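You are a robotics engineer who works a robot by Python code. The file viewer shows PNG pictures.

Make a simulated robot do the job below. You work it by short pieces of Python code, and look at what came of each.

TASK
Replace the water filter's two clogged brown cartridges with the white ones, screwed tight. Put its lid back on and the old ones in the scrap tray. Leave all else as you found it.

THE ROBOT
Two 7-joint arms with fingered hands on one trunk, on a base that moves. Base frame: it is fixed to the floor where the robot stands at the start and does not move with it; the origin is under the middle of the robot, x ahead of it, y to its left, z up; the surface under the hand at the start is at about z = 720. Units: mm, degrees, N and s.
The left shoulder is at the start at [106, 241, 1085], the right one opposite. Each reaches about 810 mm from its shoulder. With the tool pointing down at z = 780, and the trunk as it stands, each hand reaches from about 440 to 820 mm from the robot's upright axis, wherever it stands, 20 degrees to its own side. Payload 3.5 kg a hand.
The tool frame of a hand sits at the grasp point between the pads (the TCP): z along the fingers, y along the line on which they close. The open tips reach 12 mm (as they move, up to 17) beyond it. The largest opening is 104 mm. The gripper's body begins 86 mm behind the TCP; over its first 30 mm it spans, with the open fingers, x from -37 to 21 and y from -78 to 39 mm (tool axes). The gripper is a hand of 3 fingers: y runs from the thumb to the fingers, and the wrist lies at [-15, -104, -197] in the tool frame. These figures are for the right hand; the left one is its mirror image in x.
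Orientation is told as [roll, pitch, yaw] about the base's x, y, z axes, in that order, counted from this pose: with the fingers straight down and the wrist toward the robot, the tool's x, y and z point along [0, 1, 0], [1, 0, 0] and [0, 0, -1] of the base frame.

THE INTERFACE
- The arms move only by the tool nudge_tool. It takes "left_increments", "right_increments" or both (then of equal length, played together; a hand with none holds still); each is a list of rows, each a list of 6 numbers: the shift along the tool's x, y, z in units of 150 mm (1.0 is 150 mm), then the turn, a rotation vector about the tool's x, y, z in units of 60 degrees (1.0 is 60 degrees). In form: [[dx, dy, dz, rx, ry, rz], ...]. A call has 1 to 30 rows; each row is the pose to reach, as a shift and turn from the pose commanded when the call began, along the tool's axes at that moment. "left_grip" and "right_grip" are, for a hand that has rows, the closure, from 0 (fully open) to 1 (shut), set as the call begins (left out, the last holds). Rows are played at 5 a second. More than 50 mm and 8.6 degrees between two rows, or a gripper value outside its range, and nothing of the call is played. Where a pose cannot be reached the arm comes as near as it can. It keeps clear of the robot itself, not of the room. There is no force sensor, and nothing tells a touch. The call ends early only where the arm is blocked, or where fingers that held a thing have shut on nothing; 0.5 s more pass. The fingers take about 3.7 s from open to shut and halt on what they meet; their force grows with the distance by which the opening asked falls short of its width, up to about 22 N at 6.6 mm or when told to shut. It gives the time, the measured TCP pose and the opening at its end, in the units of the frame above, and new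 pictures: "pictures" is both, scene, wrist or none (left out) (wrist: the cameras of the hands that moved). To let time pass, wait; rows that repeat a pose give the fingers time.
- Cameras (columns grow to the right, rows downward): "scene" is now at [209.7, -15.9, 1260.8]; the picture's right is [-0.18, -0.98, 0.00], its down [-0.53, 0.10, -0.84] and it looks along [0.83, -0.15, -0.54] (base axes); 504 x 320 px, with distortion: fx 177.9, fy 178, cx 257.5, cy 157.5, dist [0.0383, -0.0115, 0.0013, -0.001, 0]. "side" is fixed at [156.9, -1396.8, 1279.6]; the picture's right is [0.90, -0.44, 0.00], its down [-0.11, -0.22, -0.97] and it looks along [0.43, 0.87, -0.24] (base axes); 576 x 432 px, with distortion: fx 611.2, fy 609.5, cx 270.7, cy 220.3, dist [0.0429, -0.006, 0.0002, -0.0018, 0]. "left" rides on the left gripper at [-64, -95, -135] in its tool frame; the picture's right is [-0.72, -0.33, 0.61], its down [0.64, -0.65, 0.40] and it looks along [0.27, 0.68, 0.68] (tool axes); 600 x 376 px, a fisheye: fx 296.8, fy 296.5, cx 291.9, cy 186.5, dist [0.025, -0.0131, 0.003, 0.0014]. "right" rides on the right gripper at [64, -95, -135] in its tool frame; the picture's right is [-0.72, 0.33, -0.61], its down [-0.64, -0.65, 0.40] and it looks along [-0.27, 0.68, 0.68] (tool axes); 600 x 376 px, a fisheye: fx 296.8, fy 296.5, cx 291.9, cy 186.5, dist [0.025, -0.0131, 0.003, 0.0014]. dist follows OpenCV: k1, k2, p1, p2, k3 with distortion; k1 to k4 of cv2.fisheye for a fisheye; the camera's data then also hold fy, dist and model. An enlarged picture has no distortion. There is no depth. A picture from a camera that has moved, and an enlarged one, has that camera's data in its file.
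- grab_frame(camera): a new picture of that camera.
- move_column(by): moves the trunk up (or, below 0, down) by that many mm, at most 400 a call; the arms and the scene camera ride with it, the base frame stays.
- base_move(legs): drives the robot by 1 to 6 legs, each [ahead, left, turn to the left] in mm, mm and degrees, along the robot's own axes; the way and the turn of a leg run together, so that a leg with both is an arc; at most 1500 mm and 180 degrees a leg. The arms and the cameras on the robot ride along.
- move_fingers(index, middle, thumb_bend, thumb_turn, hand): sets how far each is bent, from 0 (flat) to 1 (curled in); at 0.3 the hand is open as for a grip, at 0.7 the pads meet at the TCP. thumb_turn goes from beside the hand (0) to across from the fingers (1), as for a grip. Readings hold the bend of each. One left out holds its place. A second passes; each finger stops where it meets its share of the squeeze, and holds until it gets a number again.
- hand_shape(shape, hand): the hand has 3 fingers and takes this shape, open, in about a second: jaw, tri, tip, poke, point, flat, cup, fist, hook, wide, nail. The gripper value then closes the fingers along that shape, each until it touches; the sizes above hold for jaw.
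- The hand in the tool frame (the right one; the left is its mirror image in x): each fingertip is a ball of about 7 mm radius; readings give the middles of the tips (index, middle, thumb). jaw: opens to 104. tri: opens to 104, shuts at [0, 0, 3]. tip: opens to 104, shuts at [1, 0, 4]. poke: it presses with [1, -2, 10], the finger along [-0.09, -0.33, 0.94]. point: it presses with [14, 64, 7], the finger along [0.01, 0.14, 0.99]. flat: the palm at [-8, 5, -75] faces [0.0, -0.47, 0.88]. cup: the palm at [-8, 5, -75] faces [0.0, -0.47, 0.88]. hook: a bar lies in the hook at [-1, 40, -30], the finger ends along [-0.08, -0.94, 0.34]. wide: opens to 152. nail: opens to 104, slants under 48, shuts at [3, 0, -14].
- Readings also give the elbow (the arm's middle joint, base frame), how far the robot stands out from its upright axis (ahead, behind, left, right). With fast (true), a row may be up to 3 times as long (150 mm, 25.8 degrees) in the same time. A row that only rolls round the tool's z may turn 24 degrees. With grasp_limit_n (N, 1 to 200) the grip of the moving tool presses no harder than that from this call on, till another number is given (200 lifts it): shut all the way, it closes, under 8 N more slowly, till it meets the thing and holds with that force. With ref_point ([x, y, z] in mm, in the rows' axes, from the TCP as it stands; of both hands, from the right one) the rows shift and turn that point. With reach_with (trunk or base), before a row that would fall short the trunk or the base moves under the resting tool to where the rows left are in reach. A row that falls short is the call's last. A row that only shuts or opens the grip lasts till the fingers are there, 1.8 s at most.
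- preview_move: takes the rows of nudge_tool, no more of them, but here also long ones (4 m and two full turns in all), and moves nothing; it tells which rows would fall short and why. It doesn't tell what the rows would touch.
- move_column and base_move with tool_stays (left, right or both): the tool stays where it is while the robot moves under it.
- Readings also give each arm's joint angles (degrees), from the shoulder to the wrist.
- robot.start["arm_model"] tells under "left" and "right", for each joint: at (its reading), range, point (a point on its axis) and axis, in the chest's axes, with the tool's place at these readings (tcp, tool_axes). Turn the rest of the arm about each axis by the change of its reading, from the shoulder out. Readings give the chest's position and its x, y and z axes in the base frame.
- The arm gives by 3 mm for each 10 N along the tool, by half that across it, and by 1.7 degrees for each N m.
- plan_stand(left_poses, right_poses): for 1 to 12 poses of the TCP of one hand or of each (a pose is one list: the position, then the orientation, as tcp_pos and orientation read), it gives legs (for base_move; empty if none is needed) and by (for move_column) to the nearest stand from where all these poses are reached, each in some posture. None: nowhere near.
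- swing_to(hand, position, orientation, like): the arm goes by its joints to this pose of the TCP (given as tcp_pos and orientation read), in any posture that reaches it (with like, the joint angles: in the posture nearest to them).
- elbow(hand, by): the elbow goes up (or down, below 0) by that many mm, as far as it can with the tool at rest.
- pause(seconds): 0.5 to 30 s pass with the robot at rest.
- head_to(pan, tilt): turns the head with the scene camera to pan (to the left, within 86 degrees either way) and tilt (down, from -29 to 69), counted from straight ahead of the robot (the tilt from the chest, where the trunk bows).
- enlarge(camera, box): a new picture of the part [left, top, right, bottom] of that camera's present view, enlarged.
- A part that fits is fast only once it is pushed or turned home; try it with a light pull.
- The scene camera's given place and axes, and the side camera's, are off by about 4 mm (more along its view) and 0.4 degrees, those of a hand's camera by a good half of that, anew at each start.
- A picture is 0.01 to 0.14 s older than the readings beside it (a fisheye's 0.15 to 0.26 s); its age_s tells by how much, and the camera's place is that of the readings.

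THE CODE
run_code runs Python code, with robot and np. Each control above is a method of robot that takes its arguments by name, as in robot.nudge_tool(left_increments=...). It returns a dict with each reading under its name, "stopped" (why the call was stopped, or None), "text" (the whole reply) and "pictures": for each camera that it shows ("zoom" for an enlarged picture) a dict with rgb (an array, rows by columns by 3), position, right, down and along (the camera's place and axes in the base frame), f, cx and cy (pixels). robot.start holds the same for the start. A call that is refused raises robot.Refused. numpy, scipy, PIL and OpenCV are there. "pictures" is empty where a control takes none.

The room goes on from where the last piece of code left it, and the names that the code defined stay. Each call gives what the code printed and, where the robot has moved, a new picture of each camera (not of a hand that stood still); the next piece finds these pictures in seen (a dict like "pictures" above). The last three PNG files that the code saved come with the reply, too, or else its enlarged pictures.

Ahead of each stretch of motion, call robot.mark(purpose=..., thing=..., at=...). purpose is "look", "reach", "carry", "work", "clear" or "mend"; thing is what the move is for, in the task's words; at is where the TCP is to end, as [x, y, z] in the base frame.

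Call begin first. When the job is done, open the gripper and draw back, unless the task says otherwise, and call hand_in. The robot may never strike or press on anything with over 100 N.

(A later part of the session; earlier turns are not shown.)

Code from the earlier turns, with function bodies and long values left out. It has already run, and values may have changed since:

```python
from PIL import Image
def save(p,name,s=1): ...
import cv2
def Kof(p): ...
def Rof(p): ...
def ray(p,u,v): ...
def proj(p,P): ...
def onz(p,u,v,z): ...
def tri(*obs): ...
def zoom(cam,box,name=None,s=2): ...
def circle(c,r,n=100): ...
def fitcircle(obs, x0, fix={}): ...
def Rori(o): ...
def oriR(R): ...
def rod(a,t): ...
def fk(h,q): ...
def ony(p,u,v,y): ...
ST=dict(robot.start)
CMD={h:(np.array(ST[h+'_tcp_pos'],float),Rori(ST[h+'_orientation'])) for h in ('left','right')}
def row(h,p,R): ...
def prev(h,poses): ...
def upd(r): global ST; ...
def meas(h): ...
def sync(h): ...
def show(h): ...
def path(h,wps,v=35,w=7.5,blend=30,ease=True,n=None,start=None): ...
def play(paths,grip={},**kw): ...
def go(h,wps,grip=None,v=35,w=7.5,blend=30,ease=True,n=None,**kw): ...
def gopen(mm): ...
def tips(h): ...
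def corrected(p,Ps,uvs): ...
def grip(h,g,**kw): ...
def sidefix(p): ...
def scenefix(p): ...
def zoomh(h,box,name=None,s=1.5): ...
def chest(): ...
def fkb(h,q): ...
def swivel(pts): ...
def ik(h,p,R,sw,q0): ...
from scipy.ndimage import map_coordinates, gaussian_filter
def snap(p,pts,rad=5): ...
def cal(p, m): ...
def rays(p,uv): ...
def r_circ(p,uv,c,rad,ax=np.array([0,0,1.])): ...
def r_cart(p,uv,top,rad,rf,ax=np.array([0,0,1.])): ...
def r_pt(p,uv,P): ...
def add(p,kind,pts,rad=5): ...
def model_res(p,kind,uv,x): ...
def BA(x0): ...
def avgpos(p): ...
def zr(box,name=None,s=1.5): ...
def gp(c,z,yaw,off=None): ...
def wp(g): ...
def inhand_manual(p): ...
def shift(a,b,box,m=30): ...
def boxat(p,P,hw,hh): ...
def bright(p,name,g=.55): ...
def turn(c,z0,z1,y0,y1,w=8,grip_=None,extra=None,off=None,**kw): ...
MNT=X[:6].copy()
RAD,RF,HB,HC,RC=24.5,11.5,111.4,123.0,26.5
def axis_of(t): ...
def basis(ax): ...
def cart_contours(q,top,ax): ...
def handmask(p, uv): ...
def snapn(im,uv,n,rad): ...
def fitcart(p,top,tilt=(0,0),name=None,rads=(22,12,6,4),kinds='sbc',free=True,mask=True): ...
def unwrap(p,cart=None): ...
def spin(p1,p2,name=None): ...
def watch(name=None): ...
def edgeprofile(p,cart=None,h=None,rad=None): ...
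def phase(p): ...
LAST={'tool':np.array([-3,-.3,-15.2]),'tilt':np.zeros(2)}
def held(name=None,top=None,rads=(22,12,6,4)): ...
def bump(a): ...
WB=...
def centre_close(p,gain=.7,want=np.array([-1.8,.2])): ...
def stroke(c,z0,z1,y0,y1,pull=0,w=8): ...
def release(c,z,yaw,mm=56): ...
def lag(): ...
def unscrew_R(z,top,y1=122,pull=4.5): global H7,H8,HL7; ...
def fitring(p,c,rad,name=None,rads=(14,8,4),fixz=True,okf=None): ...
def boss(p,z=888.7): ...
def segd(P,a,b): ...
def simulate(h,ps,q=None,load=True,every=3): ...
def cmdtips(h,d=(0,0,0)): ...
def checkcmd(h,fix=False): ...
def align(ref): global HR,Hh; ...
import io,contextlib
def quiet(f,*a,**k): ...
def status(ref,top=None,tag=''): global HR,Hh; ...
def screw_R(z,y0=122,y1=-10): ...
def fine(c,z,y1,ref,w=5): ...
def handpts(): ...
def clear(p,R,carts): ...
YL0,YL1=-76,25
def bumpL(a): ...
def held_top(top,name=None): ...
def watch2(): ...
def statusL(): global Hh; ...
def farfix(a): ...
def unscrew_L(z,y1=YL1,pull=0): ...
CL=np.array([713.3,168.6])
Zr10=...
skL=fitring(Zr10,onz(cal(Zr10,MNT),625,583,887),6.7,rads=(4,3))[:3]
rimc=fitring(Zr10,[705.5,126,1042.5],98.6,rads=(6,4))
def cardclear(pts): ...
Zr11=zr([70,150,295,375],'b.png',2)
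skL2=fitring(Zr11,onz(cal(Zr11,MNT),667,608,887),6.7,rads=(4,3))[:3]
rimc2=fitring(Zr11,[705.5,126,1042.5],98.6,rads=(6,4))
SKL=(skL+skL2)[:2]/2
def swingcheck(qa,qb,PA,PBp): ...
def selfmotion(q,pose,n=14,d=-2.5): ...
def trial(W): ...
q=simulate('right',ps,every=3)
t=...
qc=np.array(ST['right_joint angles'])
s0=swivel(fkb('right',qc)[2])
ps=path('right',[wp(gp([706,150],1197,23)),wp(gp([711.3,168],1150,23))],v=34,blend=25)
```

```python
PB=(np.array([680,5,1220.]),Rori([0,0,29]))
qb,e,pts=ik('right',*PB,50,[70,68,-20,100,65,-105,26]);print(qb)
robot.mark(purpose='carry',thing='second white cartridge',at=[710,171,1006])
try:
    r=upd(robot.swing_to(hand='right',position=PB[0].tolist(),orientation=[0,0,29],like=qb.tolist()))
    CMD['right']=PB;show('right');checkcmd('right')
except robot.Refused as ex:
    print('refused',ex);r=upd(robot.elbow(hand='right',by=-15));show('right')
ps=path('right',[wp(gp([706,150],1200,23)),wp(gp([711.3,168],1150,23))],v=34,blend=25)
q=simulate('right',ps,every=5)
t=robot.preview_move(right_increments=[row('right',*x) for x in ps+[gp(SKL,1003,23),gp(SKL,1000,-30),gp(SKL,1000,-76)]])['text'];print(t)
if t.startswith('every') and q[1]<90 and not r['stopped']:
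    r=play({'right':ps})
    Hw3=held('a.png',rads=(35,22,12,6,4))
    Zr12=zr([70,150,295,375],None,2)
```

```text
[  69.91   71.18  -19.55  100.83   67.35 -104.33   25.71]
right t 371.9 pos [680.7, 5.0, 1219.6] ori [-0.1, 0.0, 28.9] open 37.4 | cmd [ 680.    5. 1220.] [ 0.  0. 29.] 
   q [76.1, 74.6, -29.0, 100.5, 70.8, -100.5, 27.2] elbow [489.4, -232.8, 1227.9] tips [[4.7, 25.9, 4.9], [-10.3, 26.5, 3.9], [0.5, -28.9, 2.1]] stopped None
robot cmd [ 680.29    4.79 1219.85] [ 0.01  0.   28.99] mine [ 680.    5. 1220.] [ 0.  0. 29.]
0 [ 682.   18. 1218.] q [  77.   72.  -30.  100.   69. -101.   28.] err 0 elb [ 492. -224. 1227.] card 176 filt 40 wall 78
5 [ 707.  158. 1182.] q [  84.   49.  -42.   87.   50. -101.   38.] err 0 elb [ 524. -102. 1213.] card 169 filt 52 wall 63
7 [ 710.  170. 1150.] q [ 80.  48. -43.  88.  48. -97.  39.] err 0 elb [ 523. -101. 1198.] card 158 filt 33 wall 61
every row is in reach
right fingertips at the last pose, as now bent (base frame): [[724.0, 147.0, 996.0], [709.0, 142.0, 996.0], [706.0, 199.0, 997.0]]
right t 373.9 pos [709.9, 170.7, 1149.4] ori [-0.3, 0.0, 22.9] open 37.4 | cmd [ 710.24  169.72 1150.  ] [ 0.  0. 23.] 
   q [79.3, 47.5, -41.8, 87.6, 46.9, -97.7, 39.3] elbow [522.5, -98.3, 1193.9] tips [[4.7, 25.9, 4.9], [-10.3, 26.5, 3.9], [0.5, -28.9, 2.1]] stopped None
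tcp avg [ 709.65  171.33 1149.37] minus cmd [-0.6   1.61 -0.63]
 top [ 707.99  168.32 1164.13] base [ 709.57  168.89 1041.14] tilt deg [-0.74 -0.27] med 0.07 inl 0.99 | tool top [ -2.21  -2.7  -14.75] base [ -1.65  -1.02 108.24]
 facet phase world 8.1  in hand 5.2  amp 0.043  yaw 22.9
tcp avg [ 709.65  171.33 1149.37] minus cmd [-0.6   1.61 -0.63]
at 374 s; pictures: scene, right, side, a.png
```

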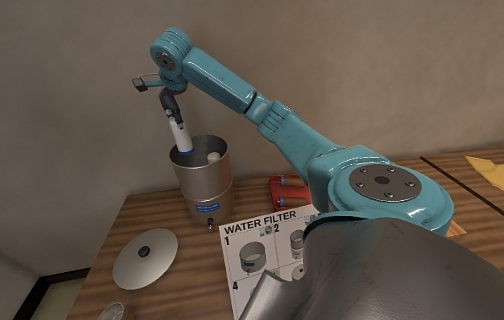

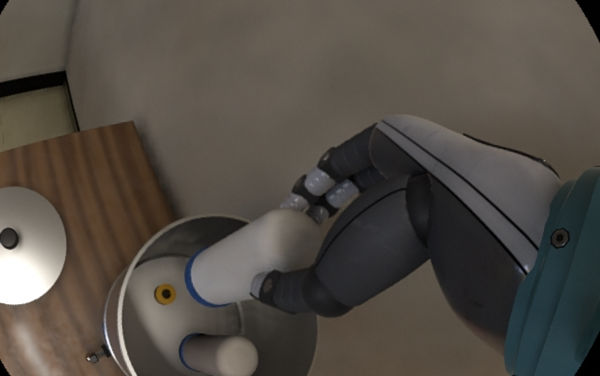

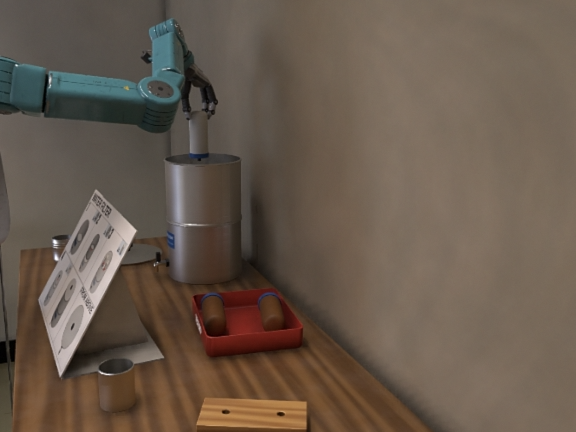

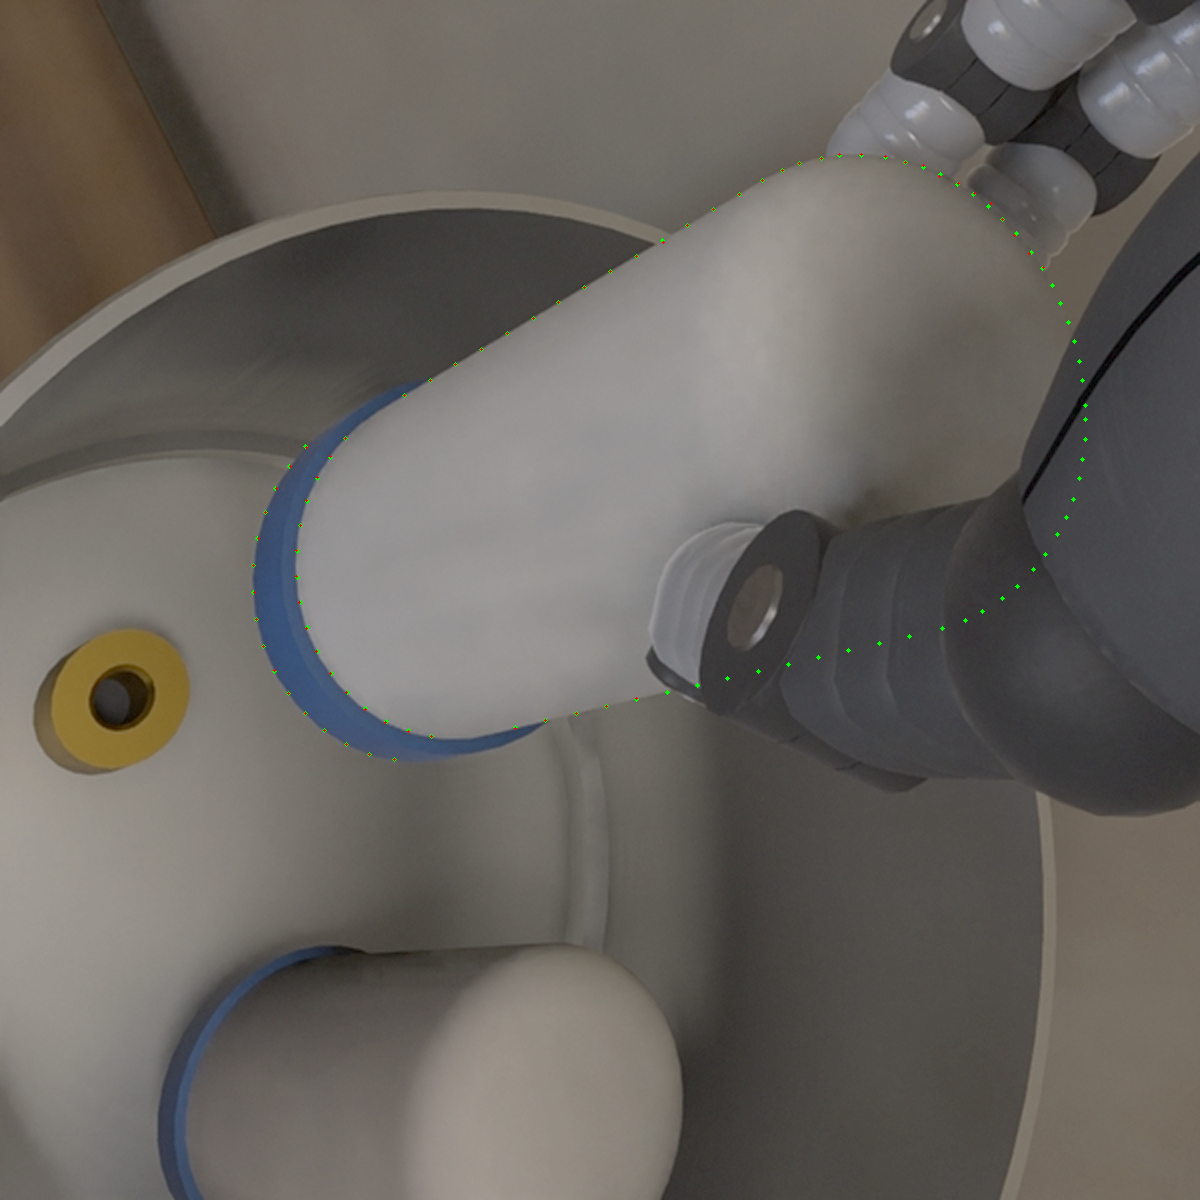

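```python
sk3=fitring(Hw3,onz(cal(Hw3,MNT),122,696,887.5),6.7,rads=(4,3))[:3];rim3=fitring(Zr12,[705,126,1042.5],98.6,rads=(6,4));print('rel rim',sk3[:2]-rim3[:2])
RELRIM=np.mean([sk3[:2]-rim3[:2],skL2[:2]-rimc2[:2],skL[:2]-rimc[:2]],0);SKL=np.mean([sk3[:2],skL2[:2],skL[:2]],0);print(RELRIM,SKL)
OFFW=np.array([-1.7,-1.0,0]);ci=SKL+[0,-1.5]
r=go('right',[wp(gp(ci,1022,24,OFFW))],v=22)
FC=np.array([704.8,126.2])
def alignL(name=None):
    global Hh
    Hh=held(name);P=zr([150,100,470,376],None,2);q=cal(P,MNT)
    rc=fitring(P,[*FC,1042.5],98.6,rads=(9,6,4),fixz=False)
    b=Hh['cart'][0]-Hh['cart'][1]*HC;print('base minus socket: by rim',b-np.r_[rc[:2]+RELRIM,rc[2]-154.3],'by pose',b-np.r_[SKL,888.2])
    return b
b=alignL('a.png')
I=np.array(Image.open('a.png'))
for a in proj(cal(Hh,MNT),circle([*SKL,887.5],14,40)): cv2.circle(I,tuple(int(round(v)) for v in a),2,(255,0,255),-1)
Image.fromarray(I[400:850,150:600]).resize((900,900)).save('a.png')
```

```text
ring [709.49 170.09 887.5    6.61] med 0.02
 ring [ 703.71  125.42 1042.5    98.91] med 0.18
rel rim [ 5.78 44.67]
[ 6.34 44.03] [710.71 170.  ]
right t 375.9 pos [710.8, 171.8, 1021.8] ori [0.1, -0.2, 23.9] open 37.3 | cmd [ 710.93  170.46 1022.  ] [ 0.  0. 24.] 
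   q [62.3, 51.3, -44.0, 91.6, 42.8, -81.6, 44.7] elbow [507.2, -130.0, 1142.5] tips [[4.7, 25.9, 4.9], [-10.3, 26.5, 3.9], [-1.2, -28.9, 3.3]] stopped None
tcp avg [ 710.61  172.44 1021.56] minus cmd [-0.32  1.98 -0.44]
 top [ 709.86  168.85 1036.17] base [710.63 170.2  913.18] tilt deg [-0.36 -0.63] med 0.04 inl 1.0 | tool top [ -2.96  -2.09 -14.62] base [ -2.24  -1.27 108.37]
 facet phase world 9.8  in hand 5.9  amp 0.028  yaw 23.9
tcp avg [ 710.61  172.44 1021.56] minus cmd [-0.32  1.98 -0.44]
 ring [ 704.93  125.89 1040.99   98.6 ] med 0.01
base minus socket: by rim [-0.64  0.28 26.49] by pose [-0.08  0.21 24.98]
at 376 s; pictures: scene, right, side, a.png
```

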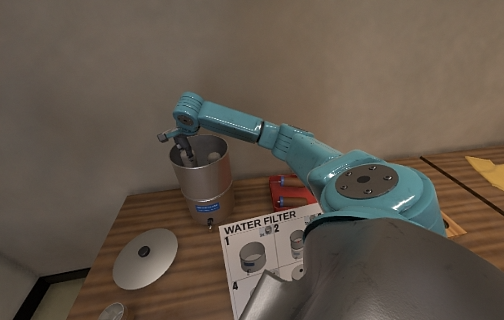

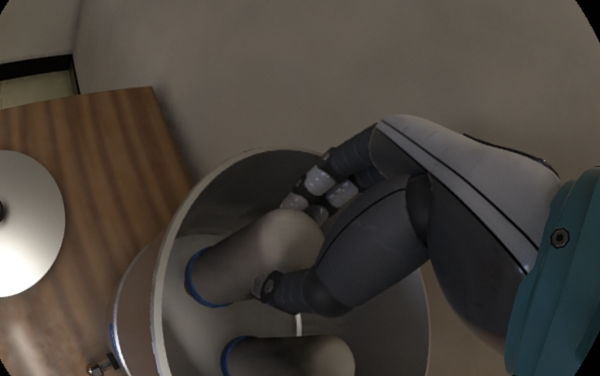

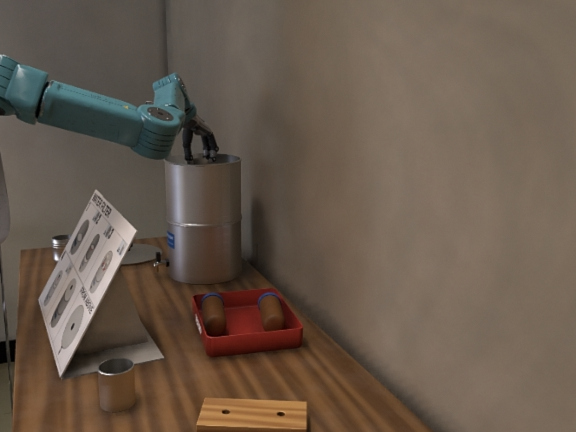

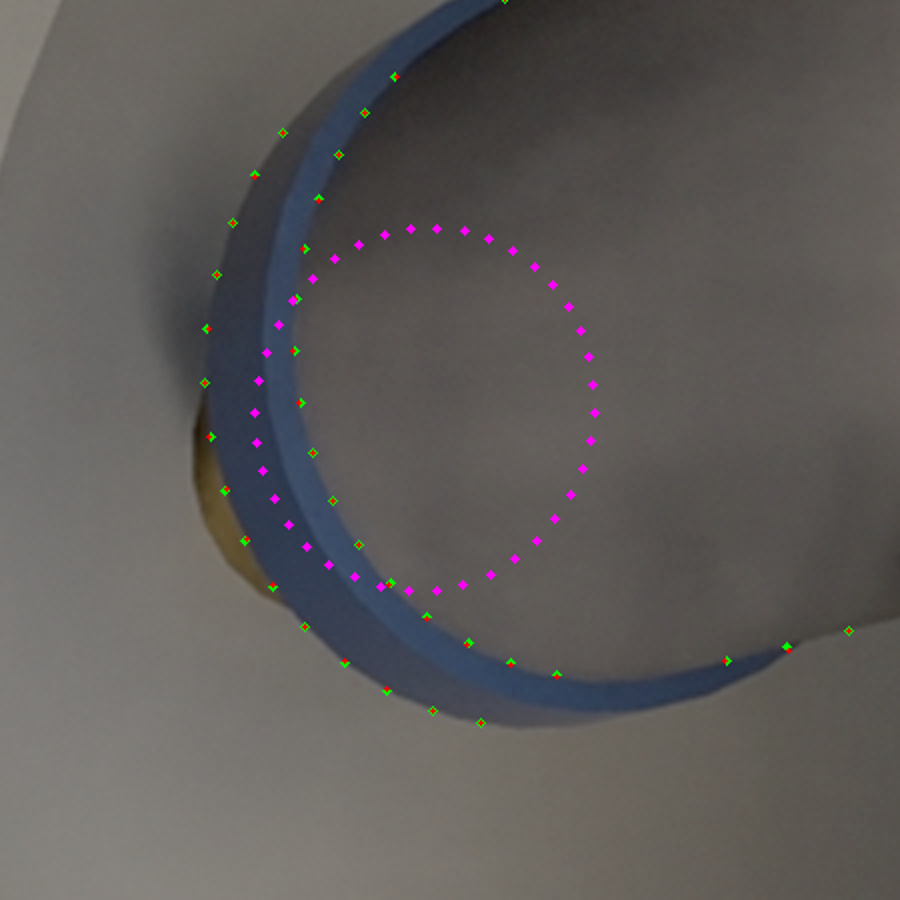

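```python
ci=ci+[.3,-.2]
r=go('right',[wp(gp(ci,1003,24,OFFW))],v=6)
b=alignL();watch2()
def refphase():
    P=zr([195,290,295,376],None,2);q=cal(P,MNT);c0=np.r_[2*FC-SKL,1011.7-HB]
    def okf(Pp,uv):
        d=Pp[:,:2]-c0[:2];w=q['position'][:2]-Pp[:,:2];return (d*w).sum(1)/np.linalg.norm(d,axis=1)/np.linalg.norm(w,axis=1)>.15
    y=quiet(fitring,P,c0,RAD,rads=(18,10,5),fixz=False,okf=okf);P['cart']=(y[:3]+[0,0,HB],np.array([0,0,1.]));print(' ref',y[:3],end='');phase(P);return P
P=refphase();Image.fromarray(P['rgb'][::3,::3]).save('s.png')
```

```text
right t 377.1 pos [711.6, 169.8, 1007.7] ori [0.3, -0.4, 23.9] open 37.3 | cmd [ 711.23  170.26 1003.  ] [ 0.  0. 24.] 
   q [60.3, 51.4, -44.1, 91.1, 41.8, -79.2, 45.0] elbow [504.4, -131.7, 1138.5] tips [[4.7, 25.9, 4.9], [-10.3, 26.5, 3.9], [0.3, -28.9, 2.3]] stopped None
tcp avg [ 711.18  170.7  1007.57] minus cmd [-0.05  0.45  4.57]
 top [ 710.37  167.36 1022.84] base [711.46 167.66 899.84] tilt deg [-0.51 -0.14] med 0.06 inl 1.0 | tool top [ -2.65  -1.98 -15.3 ] base [ -3.46  -1.73 107.7 ]
 facet phase world 9.3  in hand 5.4  amp 0.039  yaw 23.9
tcp avg [ 711.18  170.7  1007.57] minus cmd [-0.05  0.45  4.57]
 ring [ 704.8   127.07 1041.8    98.6 ] med 0.21
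base minus socket: by rim [ 0.32 -3.44 12.34] by pose [ 0.75 -2.34 11.64]
    tap,rimR,label,white [(-1, 0), (2, 0), (0, 0), (4, 2)]
tcp avg [ 711.18  170.7  1007.57] minus cmd [-0.05  0.45  4.57]
 ref [691.23  88.63 919.76] facet phase world 5.3  in hand 1.4  amp 0.057  yaw 23.9
at 377 s; pictures: scene, right, side, s.png
```

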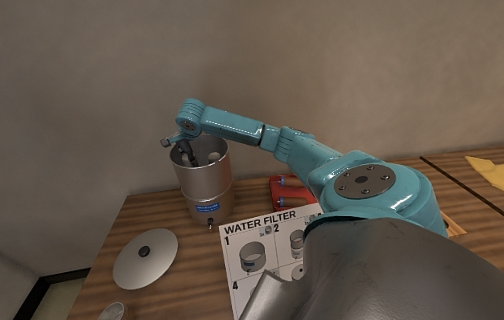

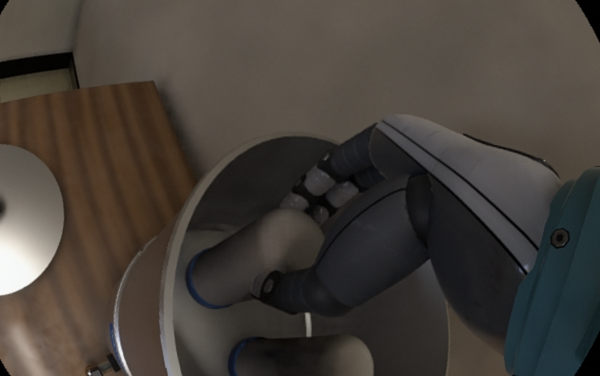

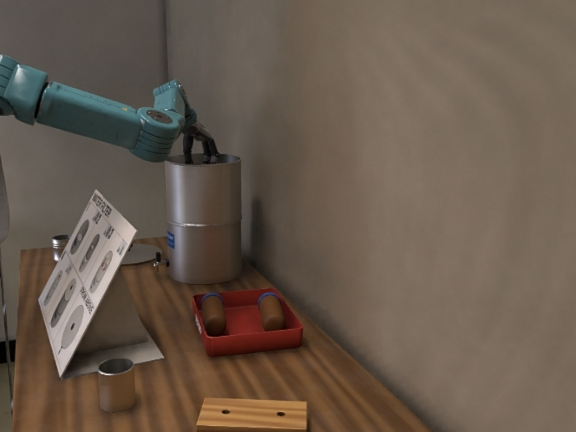

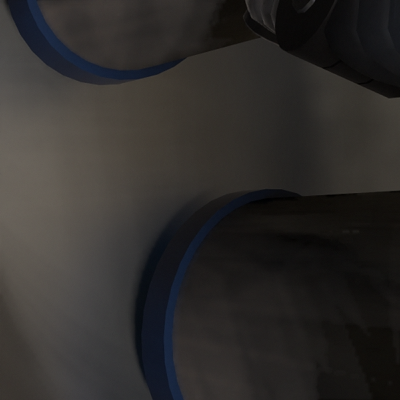

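```python
def rimfit():
    P=quiet(zr,[150,100,470,376],None,2);best=None
    for dx,dy,dz in ((0,0,0),(0,-2,0),(1,-1,-1),(-1,-2,-1),(0,1.5,0),(1,-3,0)):
        b=io.StringIO()
        with contextlib.redirect_stdout(b): y=fitring(P,[FC[0]+dx,FC[1]+dy,1042+dz],98.6,rads=(9,6,4),fixz=False)
        m=float(b.getvalue().split('med')[1])
        if best is None or m<best[0]: best=(m,y)
    return best
print(rimfit())
def refphase():
    P=quiet(zr,[200,270,400,376],None,2);tp,ax=fitcart(P,np.r_[2*FC-SKL,1011.7],rads=(25,15,8,4),name='s.png');phase(P);Image.open('s.png').resize((600,376)).save('s.png');return P
P=refphase();bw=P['cart'][0]-P['cart'][1]*HC;print(b-bw,np.linalg.norm((b-bw)[:2]))
```

```text
(0.08, array([ 704.99,  123.8 , 1043.73,   98.6 ]))
 top [ 699.38   79.3  1012.77] base [697.27  82.54 889.83] tilt deg [ 0.98 -1.51] med 0.06 inl 0.94 | tool top [-78.75 -47.78  -5.95] base [-75.58 -49.25 117.  ]
 facet phase world 1.3  in hand 7.4  amp 0.024  yaw 23.9
[14.19 85.12 10.01] 86.29214228733171
at 377 s; pictures: s.png
```

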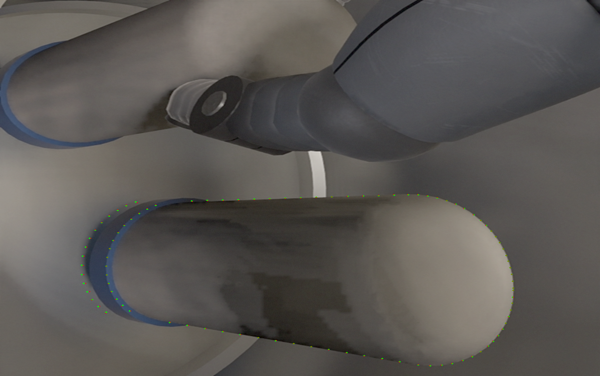

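```python
robot.mark(purpose='work',thing='second white cartridge',at=[711,171,998])
offi=np.array([-2.6,-1.5,0]);ci=(CMD['right'][0]+CMD['right'][1]@offi)[:2];print(ci)
r=turn(ci,1003.3,1003.8,24,YL0,w=7.5,off=offi,extra=lambda a:np.array([0,1.3,0])*min(1,(24-a)/50)+farfix(a))
l0=lag();watch2()
a=CMD['right'];r=play({'right':[(a[0]+[0,0,d],a[1]) for d in (2.5,4.8,6)]})
l1=lag();watch2();print(l0,l1)
Zs=zoom('scene',[160,125,245,179],'s.png',1)
```

```text
[710.92 167.27]
right t 380.7 pos [715.8, 167.6, 1005.9] ori [0.2, 0.0, -75.9] open 37.4 | cmd [ 715.31  168.05 1005.3 ] [  0.   0. -76.] 
   q [86.6, 18.1, -67.0, 31.0, 37.2, -114.2, 121.5] elbow [487.7, 60.5, 1203.0] tips [[4.7, 25.9, 4.9], [-10.0, 27.0, 4.5], [0.0, -27.8, 2.7]] stopped None
tcp avg [ 715.61  167.59 1006.49] minus cmd [ 0.31 -0.45  1.19]
    tap,rimR,label,white [(-1, 0), (1, 1), (0, 0), (0, 20)]
right t 381.6 pos [714.9, 168.5, 1007.9] ori [0.1, 0.0, -75.8] open 37.3 | cmd [ 715.31  168.05 1011.3 ] [  0.   0. -76.] 
   q [86.7, 18.2, -66.9, 31.6, 37.2, -114.7, 121.5] elbow [487.7, 60.5, 1203.0] tips [[4.7, 25.9, 4.9], [-10.0, 27.0, 4.5], [-0.2, -29.1, 3.1]] stopped None
tcp avg [ 714.89  168.88 1007.89] minus cmd [-0.41  0.84 -3.41]
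    tap,rimR,label,white [(-1, 0), (0, -1), (0, 0), (2, 18)]
-1.1887103878120797 3.4057476993556293
at 382 s; pictures: scene, right, side, s.png
```

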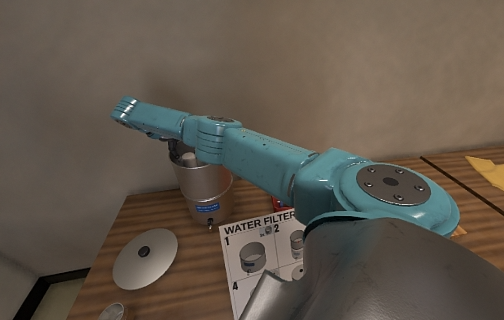

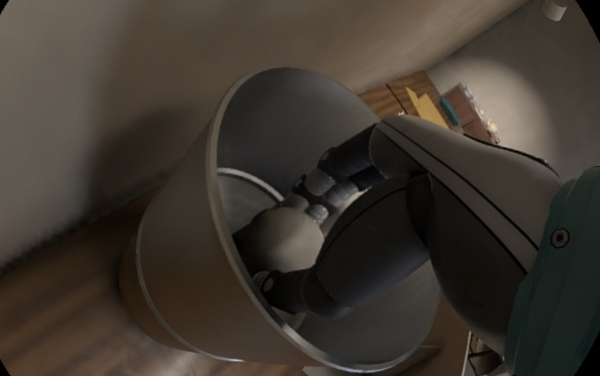

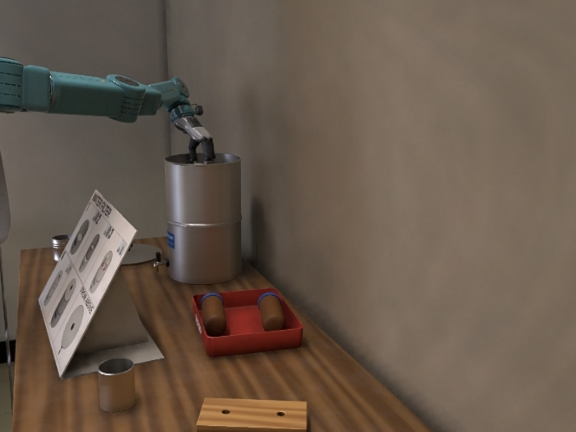

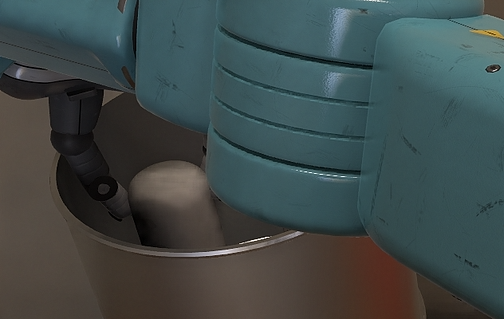

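```python
Heng=Hh
YL0=-75.5
PH=[9.3]
def screw_L(z,y1=YL0):
    ya=oriR(CMD['right'][1])[2]
    quiet(release,CL+(bumpL(ya)+farfix(ya))[:2],z+farfix(ya)[2],ya)
    quiet(turn,CL,z,z,ya,YL1,w=WB,extra=lambda a:bumpL(a)*(1 if a<0 else .5)+farfix(a))
    LAST['tool']=np.array([-2,-1,-14.5]);statusL();PH.append(quiet(phase,Hh));HS.append(Hh);m=watch2()
    if m>12: return m
    quiet(centre_close,Hh,.6,np.array([-2,-1.]))
    quiet(turn,CL,z,z-(YL1-y1)/120,YL1,y1,extra=(lambda d0:lambda a:d0*max(0,1-(YL1-a)/60)+farfix(a))(CMD['right'][0]-gp(CL,z,YL1)[0]))
    print('    end yaw',ST['right_orientation'][2],'q6',ST['right_joint angles'][5],'thumb',ST['right_fingertips'][2]);return m
HS=[];CL=np.array([711.4,168.6]);z=1005.6
for i in range(5):
    m=screw_L(z);z-=.84
    if m>12: print('filter moved');break
Image.fromarray(Hh['rgb'][::3,::3]).save('s.png')
```

```text
top [ 709.03  170.33 1022.41] tool [  0.16  -2.28 -15.62] phase 0.6 yaw 25.2 lag [0.97 1.49 1.19] thumb [0.3, -36.9, 3.1] elbow z 1191.5
    tap,rimR,label,white [(-1, 0), (-1, 0), (0, 0), (0, 2)]
    end yaw -75.6 q6 -114.3 thumb [-0.1, -27.9, 3.2]
top [ 708.28  170.3  1021.96] tool [  0.98  -0.61 -16.02] phase 9.9 yaw 25.0 lag [-0.97 -0.07  1.18] thumb [0.6, -36.7, 3.7] elbow z 1185.6
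    tap,rimR,label,white [(-1, 0), (-1, 0), (0, 1), (-2, 4)]
    end yaw -75.4 q6 -114.2 thumb [0.9, -29.4, 3.0]
top [ 708.67  170.57 1019.97] tool [  0.44  -0.8  -16.86] phase 1.1 yaw 25.1 lag [-0.58  0.9  -0.82] thumb [-0.4, -36.5, 3.4] elbow z 1188.4
    tap,rimR,label,white [(-1, 0), (-2, 0), (0, 1), (-2, 5)]
    end yaw -75.5 q6 -114.3 thumb [-0.3, -28.7, 3.8]
top [ 708.17  169.85 1018.96] tool [ -0.57  -1.15 -15.99] phase 1.4 yaw 25.2 lag [-1.24  1.13 -0.11] thumb [0.5, -35.6, 2.8] elbow z 1189.6
    tap,rimR,label,white [(-1, 0), (-3, 0), (0, 1), (-1, 5)]
    end yaw -75.4 q6 -114.0 thumb [-0.2, -27.7, 3.1]
top [ 708.42  169.15 1018.87] tool [ -1.16  -0.68 -16.11] phase 3.4 yaw 25.2 lag [-1.63  0.78  0.52] thumb [-0.1, -35.7, 3.4] elbow z 1190.3
    tap,rimR,label,white [(-1, 0), (-2, 0), (0, 1), (2, 4)]
    end yaw -75.5 q6 -114.1 thumb [0.9, -28.0, 3.8]
at 428 s; pictures: scene, right, side, s.png
```

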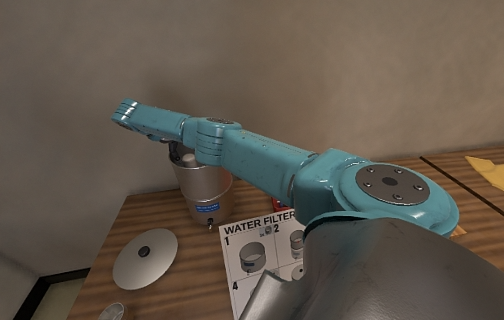

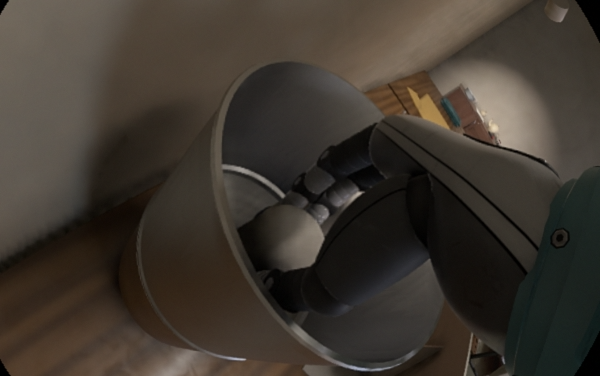

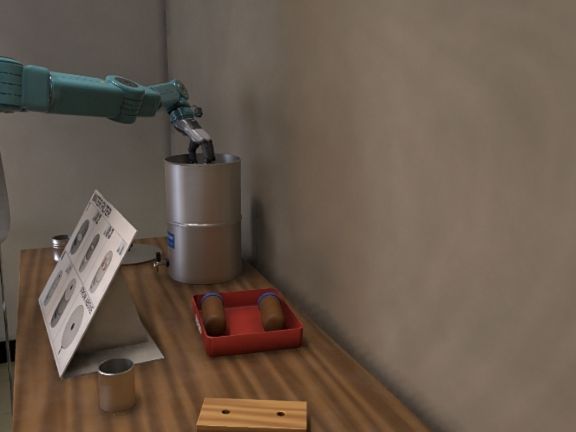

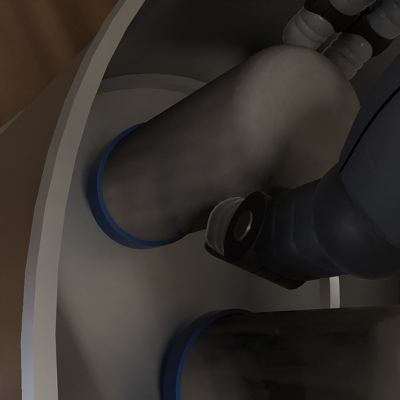

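```python
CL=np.array([711.2,168.8]);z+=.7
for i in range(4):
    m=screw_L(z);z-=.84
    if m>12: print('filter moved');break
print(np.round(PH,1))
def rimphase(p,ns=None):
    q=cal(p,MNT);best=None
    def okf(P,uv):
        return ~handmask(q,uv)&(np.linalg.norm(P[:,:2]-q['position'][:2],axis=1)<125)
    for dx,dy in ((0,0),(0,-2),(1.5,-1),(-1.5,-1),(0,1.5),(-1.5,1)):
        b=io.StringIO()
        with contextlib.redirect_stdout(b): y=fitring(p,[FC[0]+dx,FC[1]+dy,1042.5],98.6,rads=(14,8,4),fixz=False,okf=okf)
        m=float(b.getvalue().split('med')[1])+.01*np.linalg.norm(y[:3]-[*FC,1042.5])
        if best is None or m<best[0]: best=(m,y)
    c=best[1][:3];a0=np.arctan2(*(q['position']-c)[1::-1]);th=a0+np.radians(np.arange(-70,70,.25));D=np.c_[np.cos(th),np.sin(th),0*th];P0=c+D*98.6;uv=proj(q,P0);H,W=p['rgb'].shape[:2]
    ok=okf(P0,uv)&(uv[:,0]>25)&(uv[:,0]<W-25)&(uv[:,1]>25)&(uv[:,1]<H-25);th=th[ok];D=D[ok]
    s=np.arange(-1,1.001,.02);P=c+D[:,None]*(98.6+s)[None,:,None];uv=proj(q,P.reshape(-1,3)).reshape(len(th),len(s),2)
    V=map_coordinates(p['rgb'].astype(float).mean(-1),[uv[...,1],uv[...,0]],order=1);a=V[:,:12].mean(1);b=V[:,-12:].mean(1)
    e=np.clip((V-b[:,None])/(a-b+1e-6)[:,None],0,1).sum(1)*.02;e=np.clip(e-gaussian_filter(e,20,mode='nearest'),-.25,.25)
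    if ns: print([(n,round(abs((e*np.exp(1j*n*th)).mean())*2,3)) for n in ns],len(th),c)
    return th,e
th,e=rimphase(Heng,range(32,81,4))
Image.fromarray(Hh['rgb'][::3,::3]).save('s.png')
```

```text
top [ 709.07  170.2  1017.74] tool [ -0.61   0.24 -14.51] phase 3.2 yaw 25.1 lag [-1.4   0.73  1.12] thumb [-0.2, -35.8, 2.7] elbow z 1184.6
    tap,rimR,label,white [(-1, 0), (-1, 0), (0, 1), (-2, 5)]
    end yaw -75.5 q6 -114.3 thumb [0.7, -28.8, 2.9]
top [ 708.22  170.07 1017.33] tool [ -0.26  -1.56 -15.77] phase 3.6 yaw 25.0 lag [-0.4   1.08  0.31] thumb [0.7, -35.8, 3.7] elbow z 1184.0
    tap,rimR,label,white [(-1, 0), (-4, 0), (0, 0), (0, 4)]
    end yaw -75.1 q6 -114.2 thumb [1.4, -29.6, 3.4]
top [ 709.14  171.03 1015.89] tool [ -0.47  -0.13 -14.68] phase 4.3 yaw 24.9 lag [-0.87  1.57  0.78] thumb [0.7, -35.6, 2.7] elbow z 1187.9
    tap,rimR,label,white [(-1, 0), (-2, 0), (0, 0), (-2, 5)]
    end yaw -75.5 q6 -113.8 thumb [-0.1, -28.7, 3.3]
top [ 709.86  169.89 1014.26] tool [ -0.44   0.6  -13.91] phase 4.4 yaw 25.0 lag [-0.8   0.12  0.77] thumb [-0.6, -36.1, 3.3] elbow z 1184.2
    tap,rimR,label,white [(-1, 0), (-1, 0), (0, 0), (-1, 3)]
    end yaw -75.6 q6 -115.3 thumb [-0.3, -28.2, 3.2]
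[9.3 0.6 9.9 1.1 1.4 3.4 3.2 3.6 4.3 4.4]
[(32, np.float64(0.002)), (36, np.float64(0.008)), (40, np.float64(0.01)), (44, np.float64(0.008)), (48, np.float64(0.008)), (52, np.float64(0.002)), (56, np.float64(0.008)), (60, np.float64(0.009)), (64, np.float64(0.006)), (68, np.float64(0.028)), (72, np.float64(0.038)), (76, np.float64(0.026)), (80, np.float64(0.005))] 158 [ 704.94  123.64 1043.42]
at 464 s; pictures: scene, side, s.png
```

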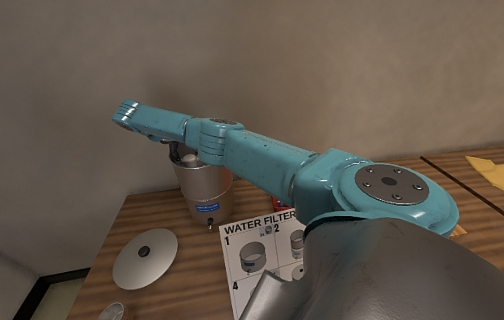

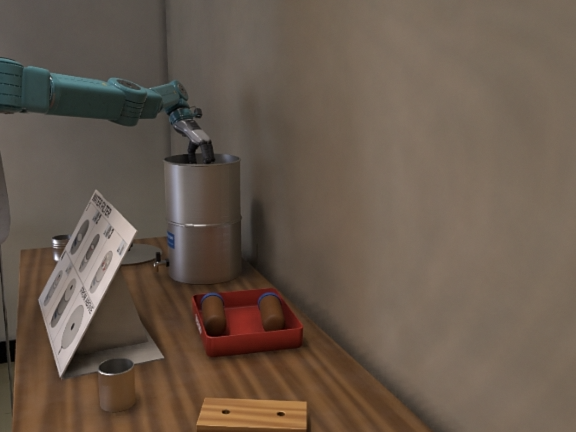

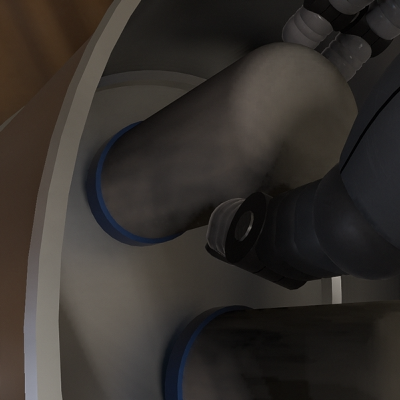

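```python
def rp(p):
    th,e=rimphase(p);zc=(e*np.exp(72j*th)).mean();return round(float(np.degrees(np.angle(zc))/72%5),2),round(2*abs(zc),3)
print([rp(p) for p in [Heng]+HS])
m=screw_L(z,-57);z-=.7
print('rim phase before',rp(Hh),'cartridge',PH[-1])
def chk():
    p=quiet(zr,[160,180,340,360],None,2);print('yaw',ST['right_orientation'],'cmd',oriR(CMD['right'][1])[2].round(1),'lag',p['tcp'][0]-CMD['right'][0],'rim phase',rp(p),'tips',np.array(ST['right_fingertips']).tolist(),'q6',ST['right_joint angles'][5]);watch2();return p
p=chk()
def fineL(y1):
    y0=oriR(CMD['right'][1])[2];quiet(turn,CL,z,z,y0,y1,w=4,extra=farfix);return chk()
p=fineL(-66)
Image.fromarray(p['rgb'][::3,::3]).save('s.png')
```

```text
[(1.81, np.float64(0.038)), (2.35, np.float64(0.036)), (2.24, np.float64(0.036)), (2.37, np.float64(0.035)), (2.58, np.float64(0.037)), (2.29, np.float64(0.035)), (2.21, np.float64(0.035)), (1.89, np.float64(0.038)), (1.98, np.float64(0.043)), (1.91, np.float64(0.039))]
top [ 707.71  168.87 1013.93] tool [ -1.27  -1.98 -14.34] phase 5.8 yaw 24.9 lag [-1.02  0.99  0.85] thumb [-0.1, -35.4, 3.2] elbow z 1187.2
    tap,rimR,label,white [(-1, 0), (-4, 1), (0, 1), (2, 6)]
    end yaw -56.3 q6 -113.1 thumb [-2.2, -28.6, 3.3]
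rim phase before (1.76, np.float64(0.04)) cartridge 5.772019587532532
yaw [-0.1, 0.1, -56.3] cmd -57.0 lag [ 0.54 -0.35 -0.55] rim phase (0.63, np.float64(0.042)) tips [[7.5, 26.1, 4.2], [-10.9, 26.7, 4.2], [-2.2, -28.6, 3.3]] q6 -113.1
    tap,rimR,label,white [(-1, 0), (-4, 1), (1, 0), (6, 7)]
yaw [-0.3, 0.1, -65.3] cmd -66.0 lag [-0.25 -0.66 -0.4 ] rim phase (4.09, np.float64(0.021)) tips [[7.5, 26.1, 4.2], [-10.9, 26.7, 4.2], [-2.2, -28.6, 3.3]] q6 -114.5
    tap,rimR,label,white [(-1, 0), (-4, 1), (0, 0), (-9, 26)]
at 475 s; pictures: scene, right, side, s.png
```

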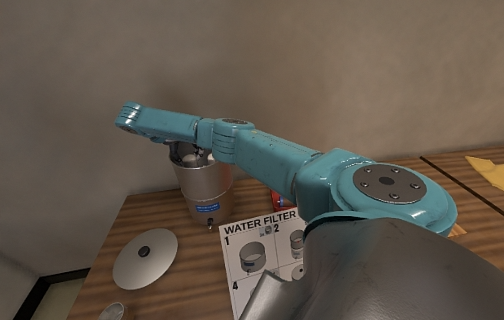

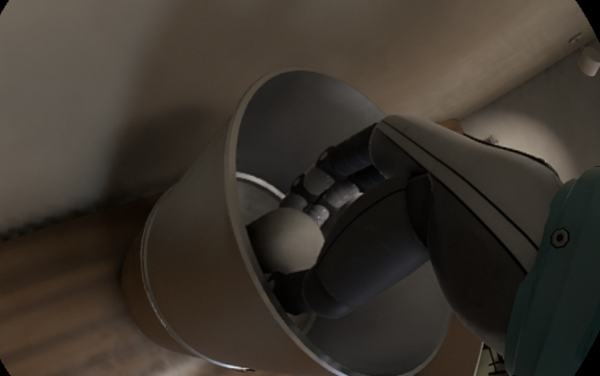

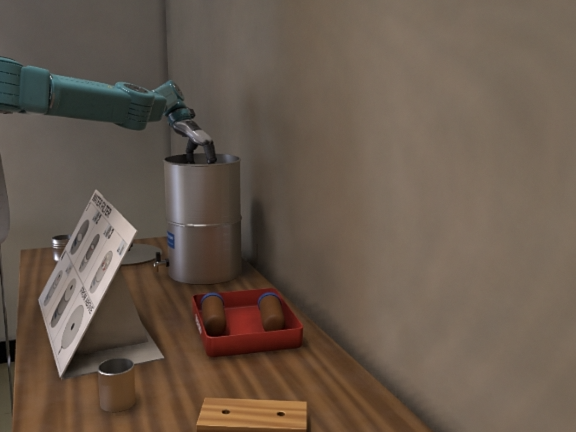

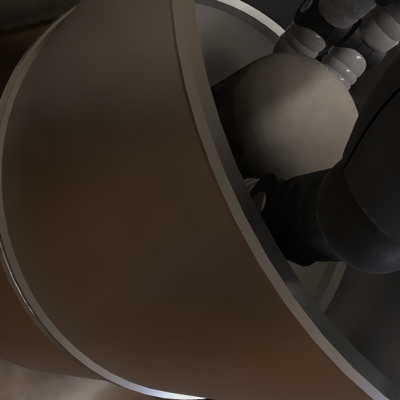

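```python
P=quiet(zr,[170,90,400,376],None,2);print(rp(P))
Za1=zoom('scene',[160,125,245,179],None,1.5)
p=fineL(-75)
P=quiet(zr,[170,90,400,376],None,2);print(rp(P))
Za2=zoom('scene',[160,125,245,179],None,1.5)
Image.fromarray(np.vstack([Za1['rgb'],Za2['rgb']])).save('s.png')
```

```text
(0.31, np.float64(0.028))
yaw [-0.1, 0.1, -74.2] cmd -75.0 lag [ 0.94 -1.49 -0.42] rim phase (0.35, np.float64(0.024)) tips [[7.1, 25.3, 4.3], [-10.4, 27.4, 3.9], [-1.1, -28.1, 3.0]] q6 -114.0
    tap,rimR,label,white [(-3, 0), (-5, 1), (0, 1), (-23, 22)]
(4.79, np.float64(0.03))
at 476 s; pictures: scene, right, side, s.png
```

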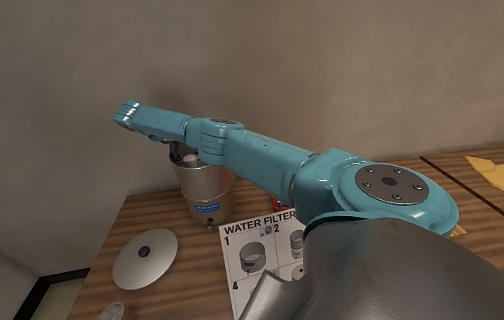

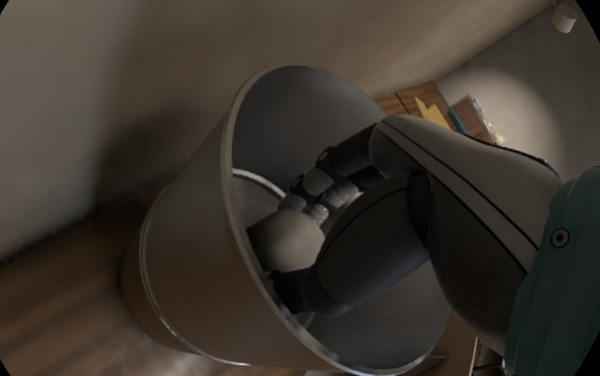

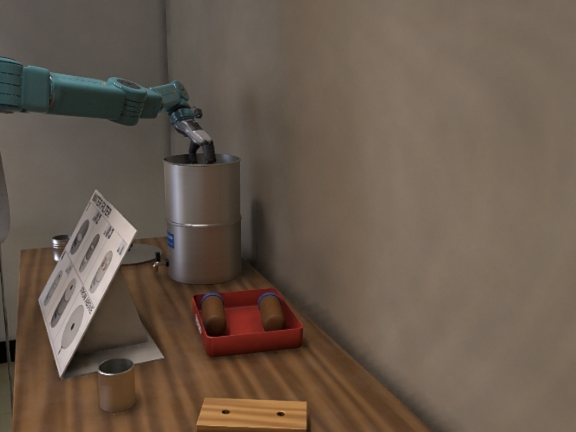

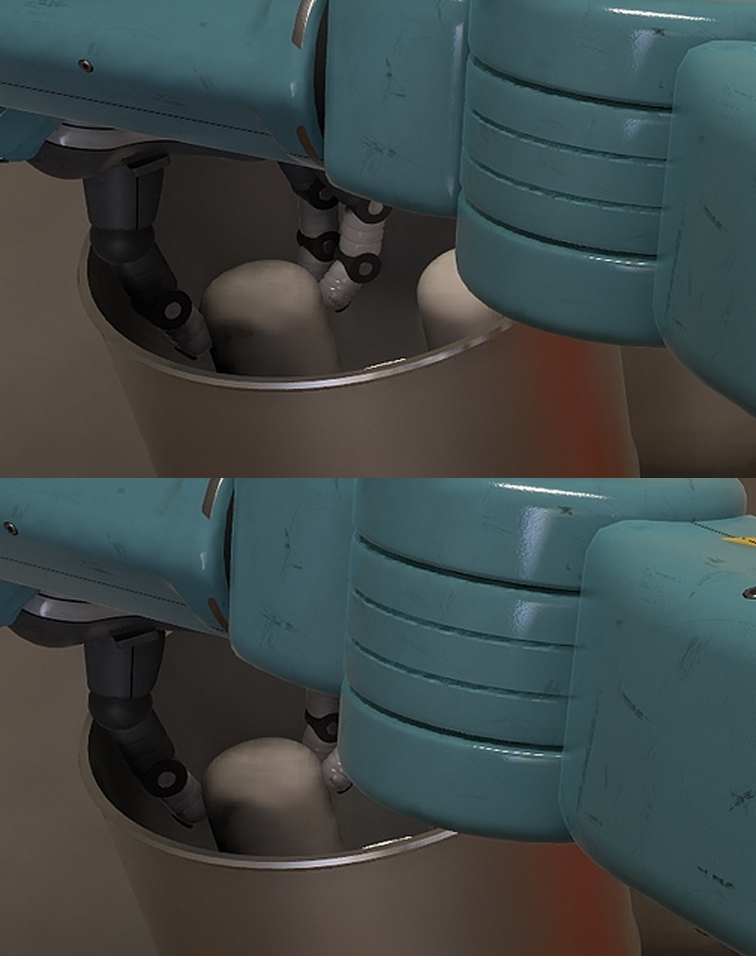

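```python
robot.mark(purpose='clear',thing='second white cartridge',at=[690,100,1120])
quiet(release,CL+(bumpL(-74)+farfix(-74))[:2],z+farfix(-74)[2],-74)
g0=CMD['right']
r=go('right',[[*(g0[0]+[0,-1,32]),0,0,-72],[708,150,1085,0,0,-45],[690,100,1120,0,0,0]],v=24,blend=14)
V=zr([70,120,325,375],'a.png',2)
F=dict(robot.grab_frame(camera='right')['pictures']['right'])
res_=[]
for c in ([712,169,1012],[694,83,1012]):
    tp,ax=fitcart(V,np.array(c,float),rads=(30,18,10,6,4),free=False)
    u,v=proj(F,tp-[0,0,45])[0];P=quiet(zr,[u-55,max(v-55,0),u+55,min(v+55,376)],None,2);fitcart(P,tp,free=False,rads=(12,6,4));res_.append((P['cart'][0],phase(P)))
d=res_[0][0]-res_[1][0];print('height diff',d[2],'azimuth',np.degrees(np.arctan2(d[1],d[0])),'phase diff',(res_[0][1]-res_[1][1])%10)
for P in (Zr10,Zr11,Zr12):
    quiet(fitcart,P,np.array([698,82.8,1012]),free=False);phase(P);print('  rim',rp(P))
print('rim now',rp(V));watch2()
```

```text
right t 479.9 pos [687.6, 99.2, 1120.4] ori [-0.2, 0.0, 0.0] open 55.8 | cmd [ 690.  100. 1120.] [0. 0. 0.] 
   q [105.5, 65.1, -88.3, 102.4, 60.1, -91.9, 76.4] elbow [506.3, -182.4, 1270.3] tips [[7.5, 35.0, 3.5], [-11.5, 35.4, 3.7], [0.1, -35.5, 2.6]] stopped None
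tcp avg [ 688.3   100.21 1120.46] minus cmd [-1.7   0.21  0.46]
 top [ 705.91  167.01 1010.64] base [705.91 167.01 887.64] tilt deg [-0. -0.] med 0.12 inl 0.9 | tool top [ 67.18  17.61 109.59] base [ 67.61  17.61 232.59]
 top [ 705.27  166.79 1013.25] base [705.27 166.79 890.25] tilt deg [ 0. -0.] med 0.06 inl 0.99 | tool top [ 66.95  16.97 106.98] base [ 67.38  16.97 229.98]
 facet phase world 8.9  in hand 8.9  amp 0.038  yaw 0.0
 top [ 692.64   79.94 1012.91] base [692.64  79.94 889.91] tilt deg [0. 0.] med 0.03 inl 0.93 | tool top [-19.9    4.34 107.62] base [-19.47   4.34 230.62]
 top [ 692.64   79.81 1012.74] base [692.64  79.81 889.74] tilt deg [0. 0.] med 0.04 inl 1.0 | tool top [-20.03   4.34 107.79] base [-19.6    4.34 230.79]
 facet phase world 4.2  in hand 4.2  amp 0.025  yaw 0.0
height diff 0.512213691062243 azimuth 81.7421750580701 phase diff 4.65950608908551
 facet phase world 3.9  in hand 8.7  amp 0.023  yaw 5.2
  rim (2.18, np.float64(0.041))
 facet phase world 2.1  in hand 0.2  amp 0.023  yaw 21.9
  rim (2.04, np.float64(0.042))
 facet phase world 4.3  in hand 1.4  amp 0.014  yaw 22.9
  rim (2.05, np.float64(0.037))
rim now (0.69, np.float64(0.003))
    tap,rimR,label,white [(-3, 0), (-5, 1), (-1, 5), (-5, 16)]
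at 480 s; pictures: scene, right, side, a.png
```

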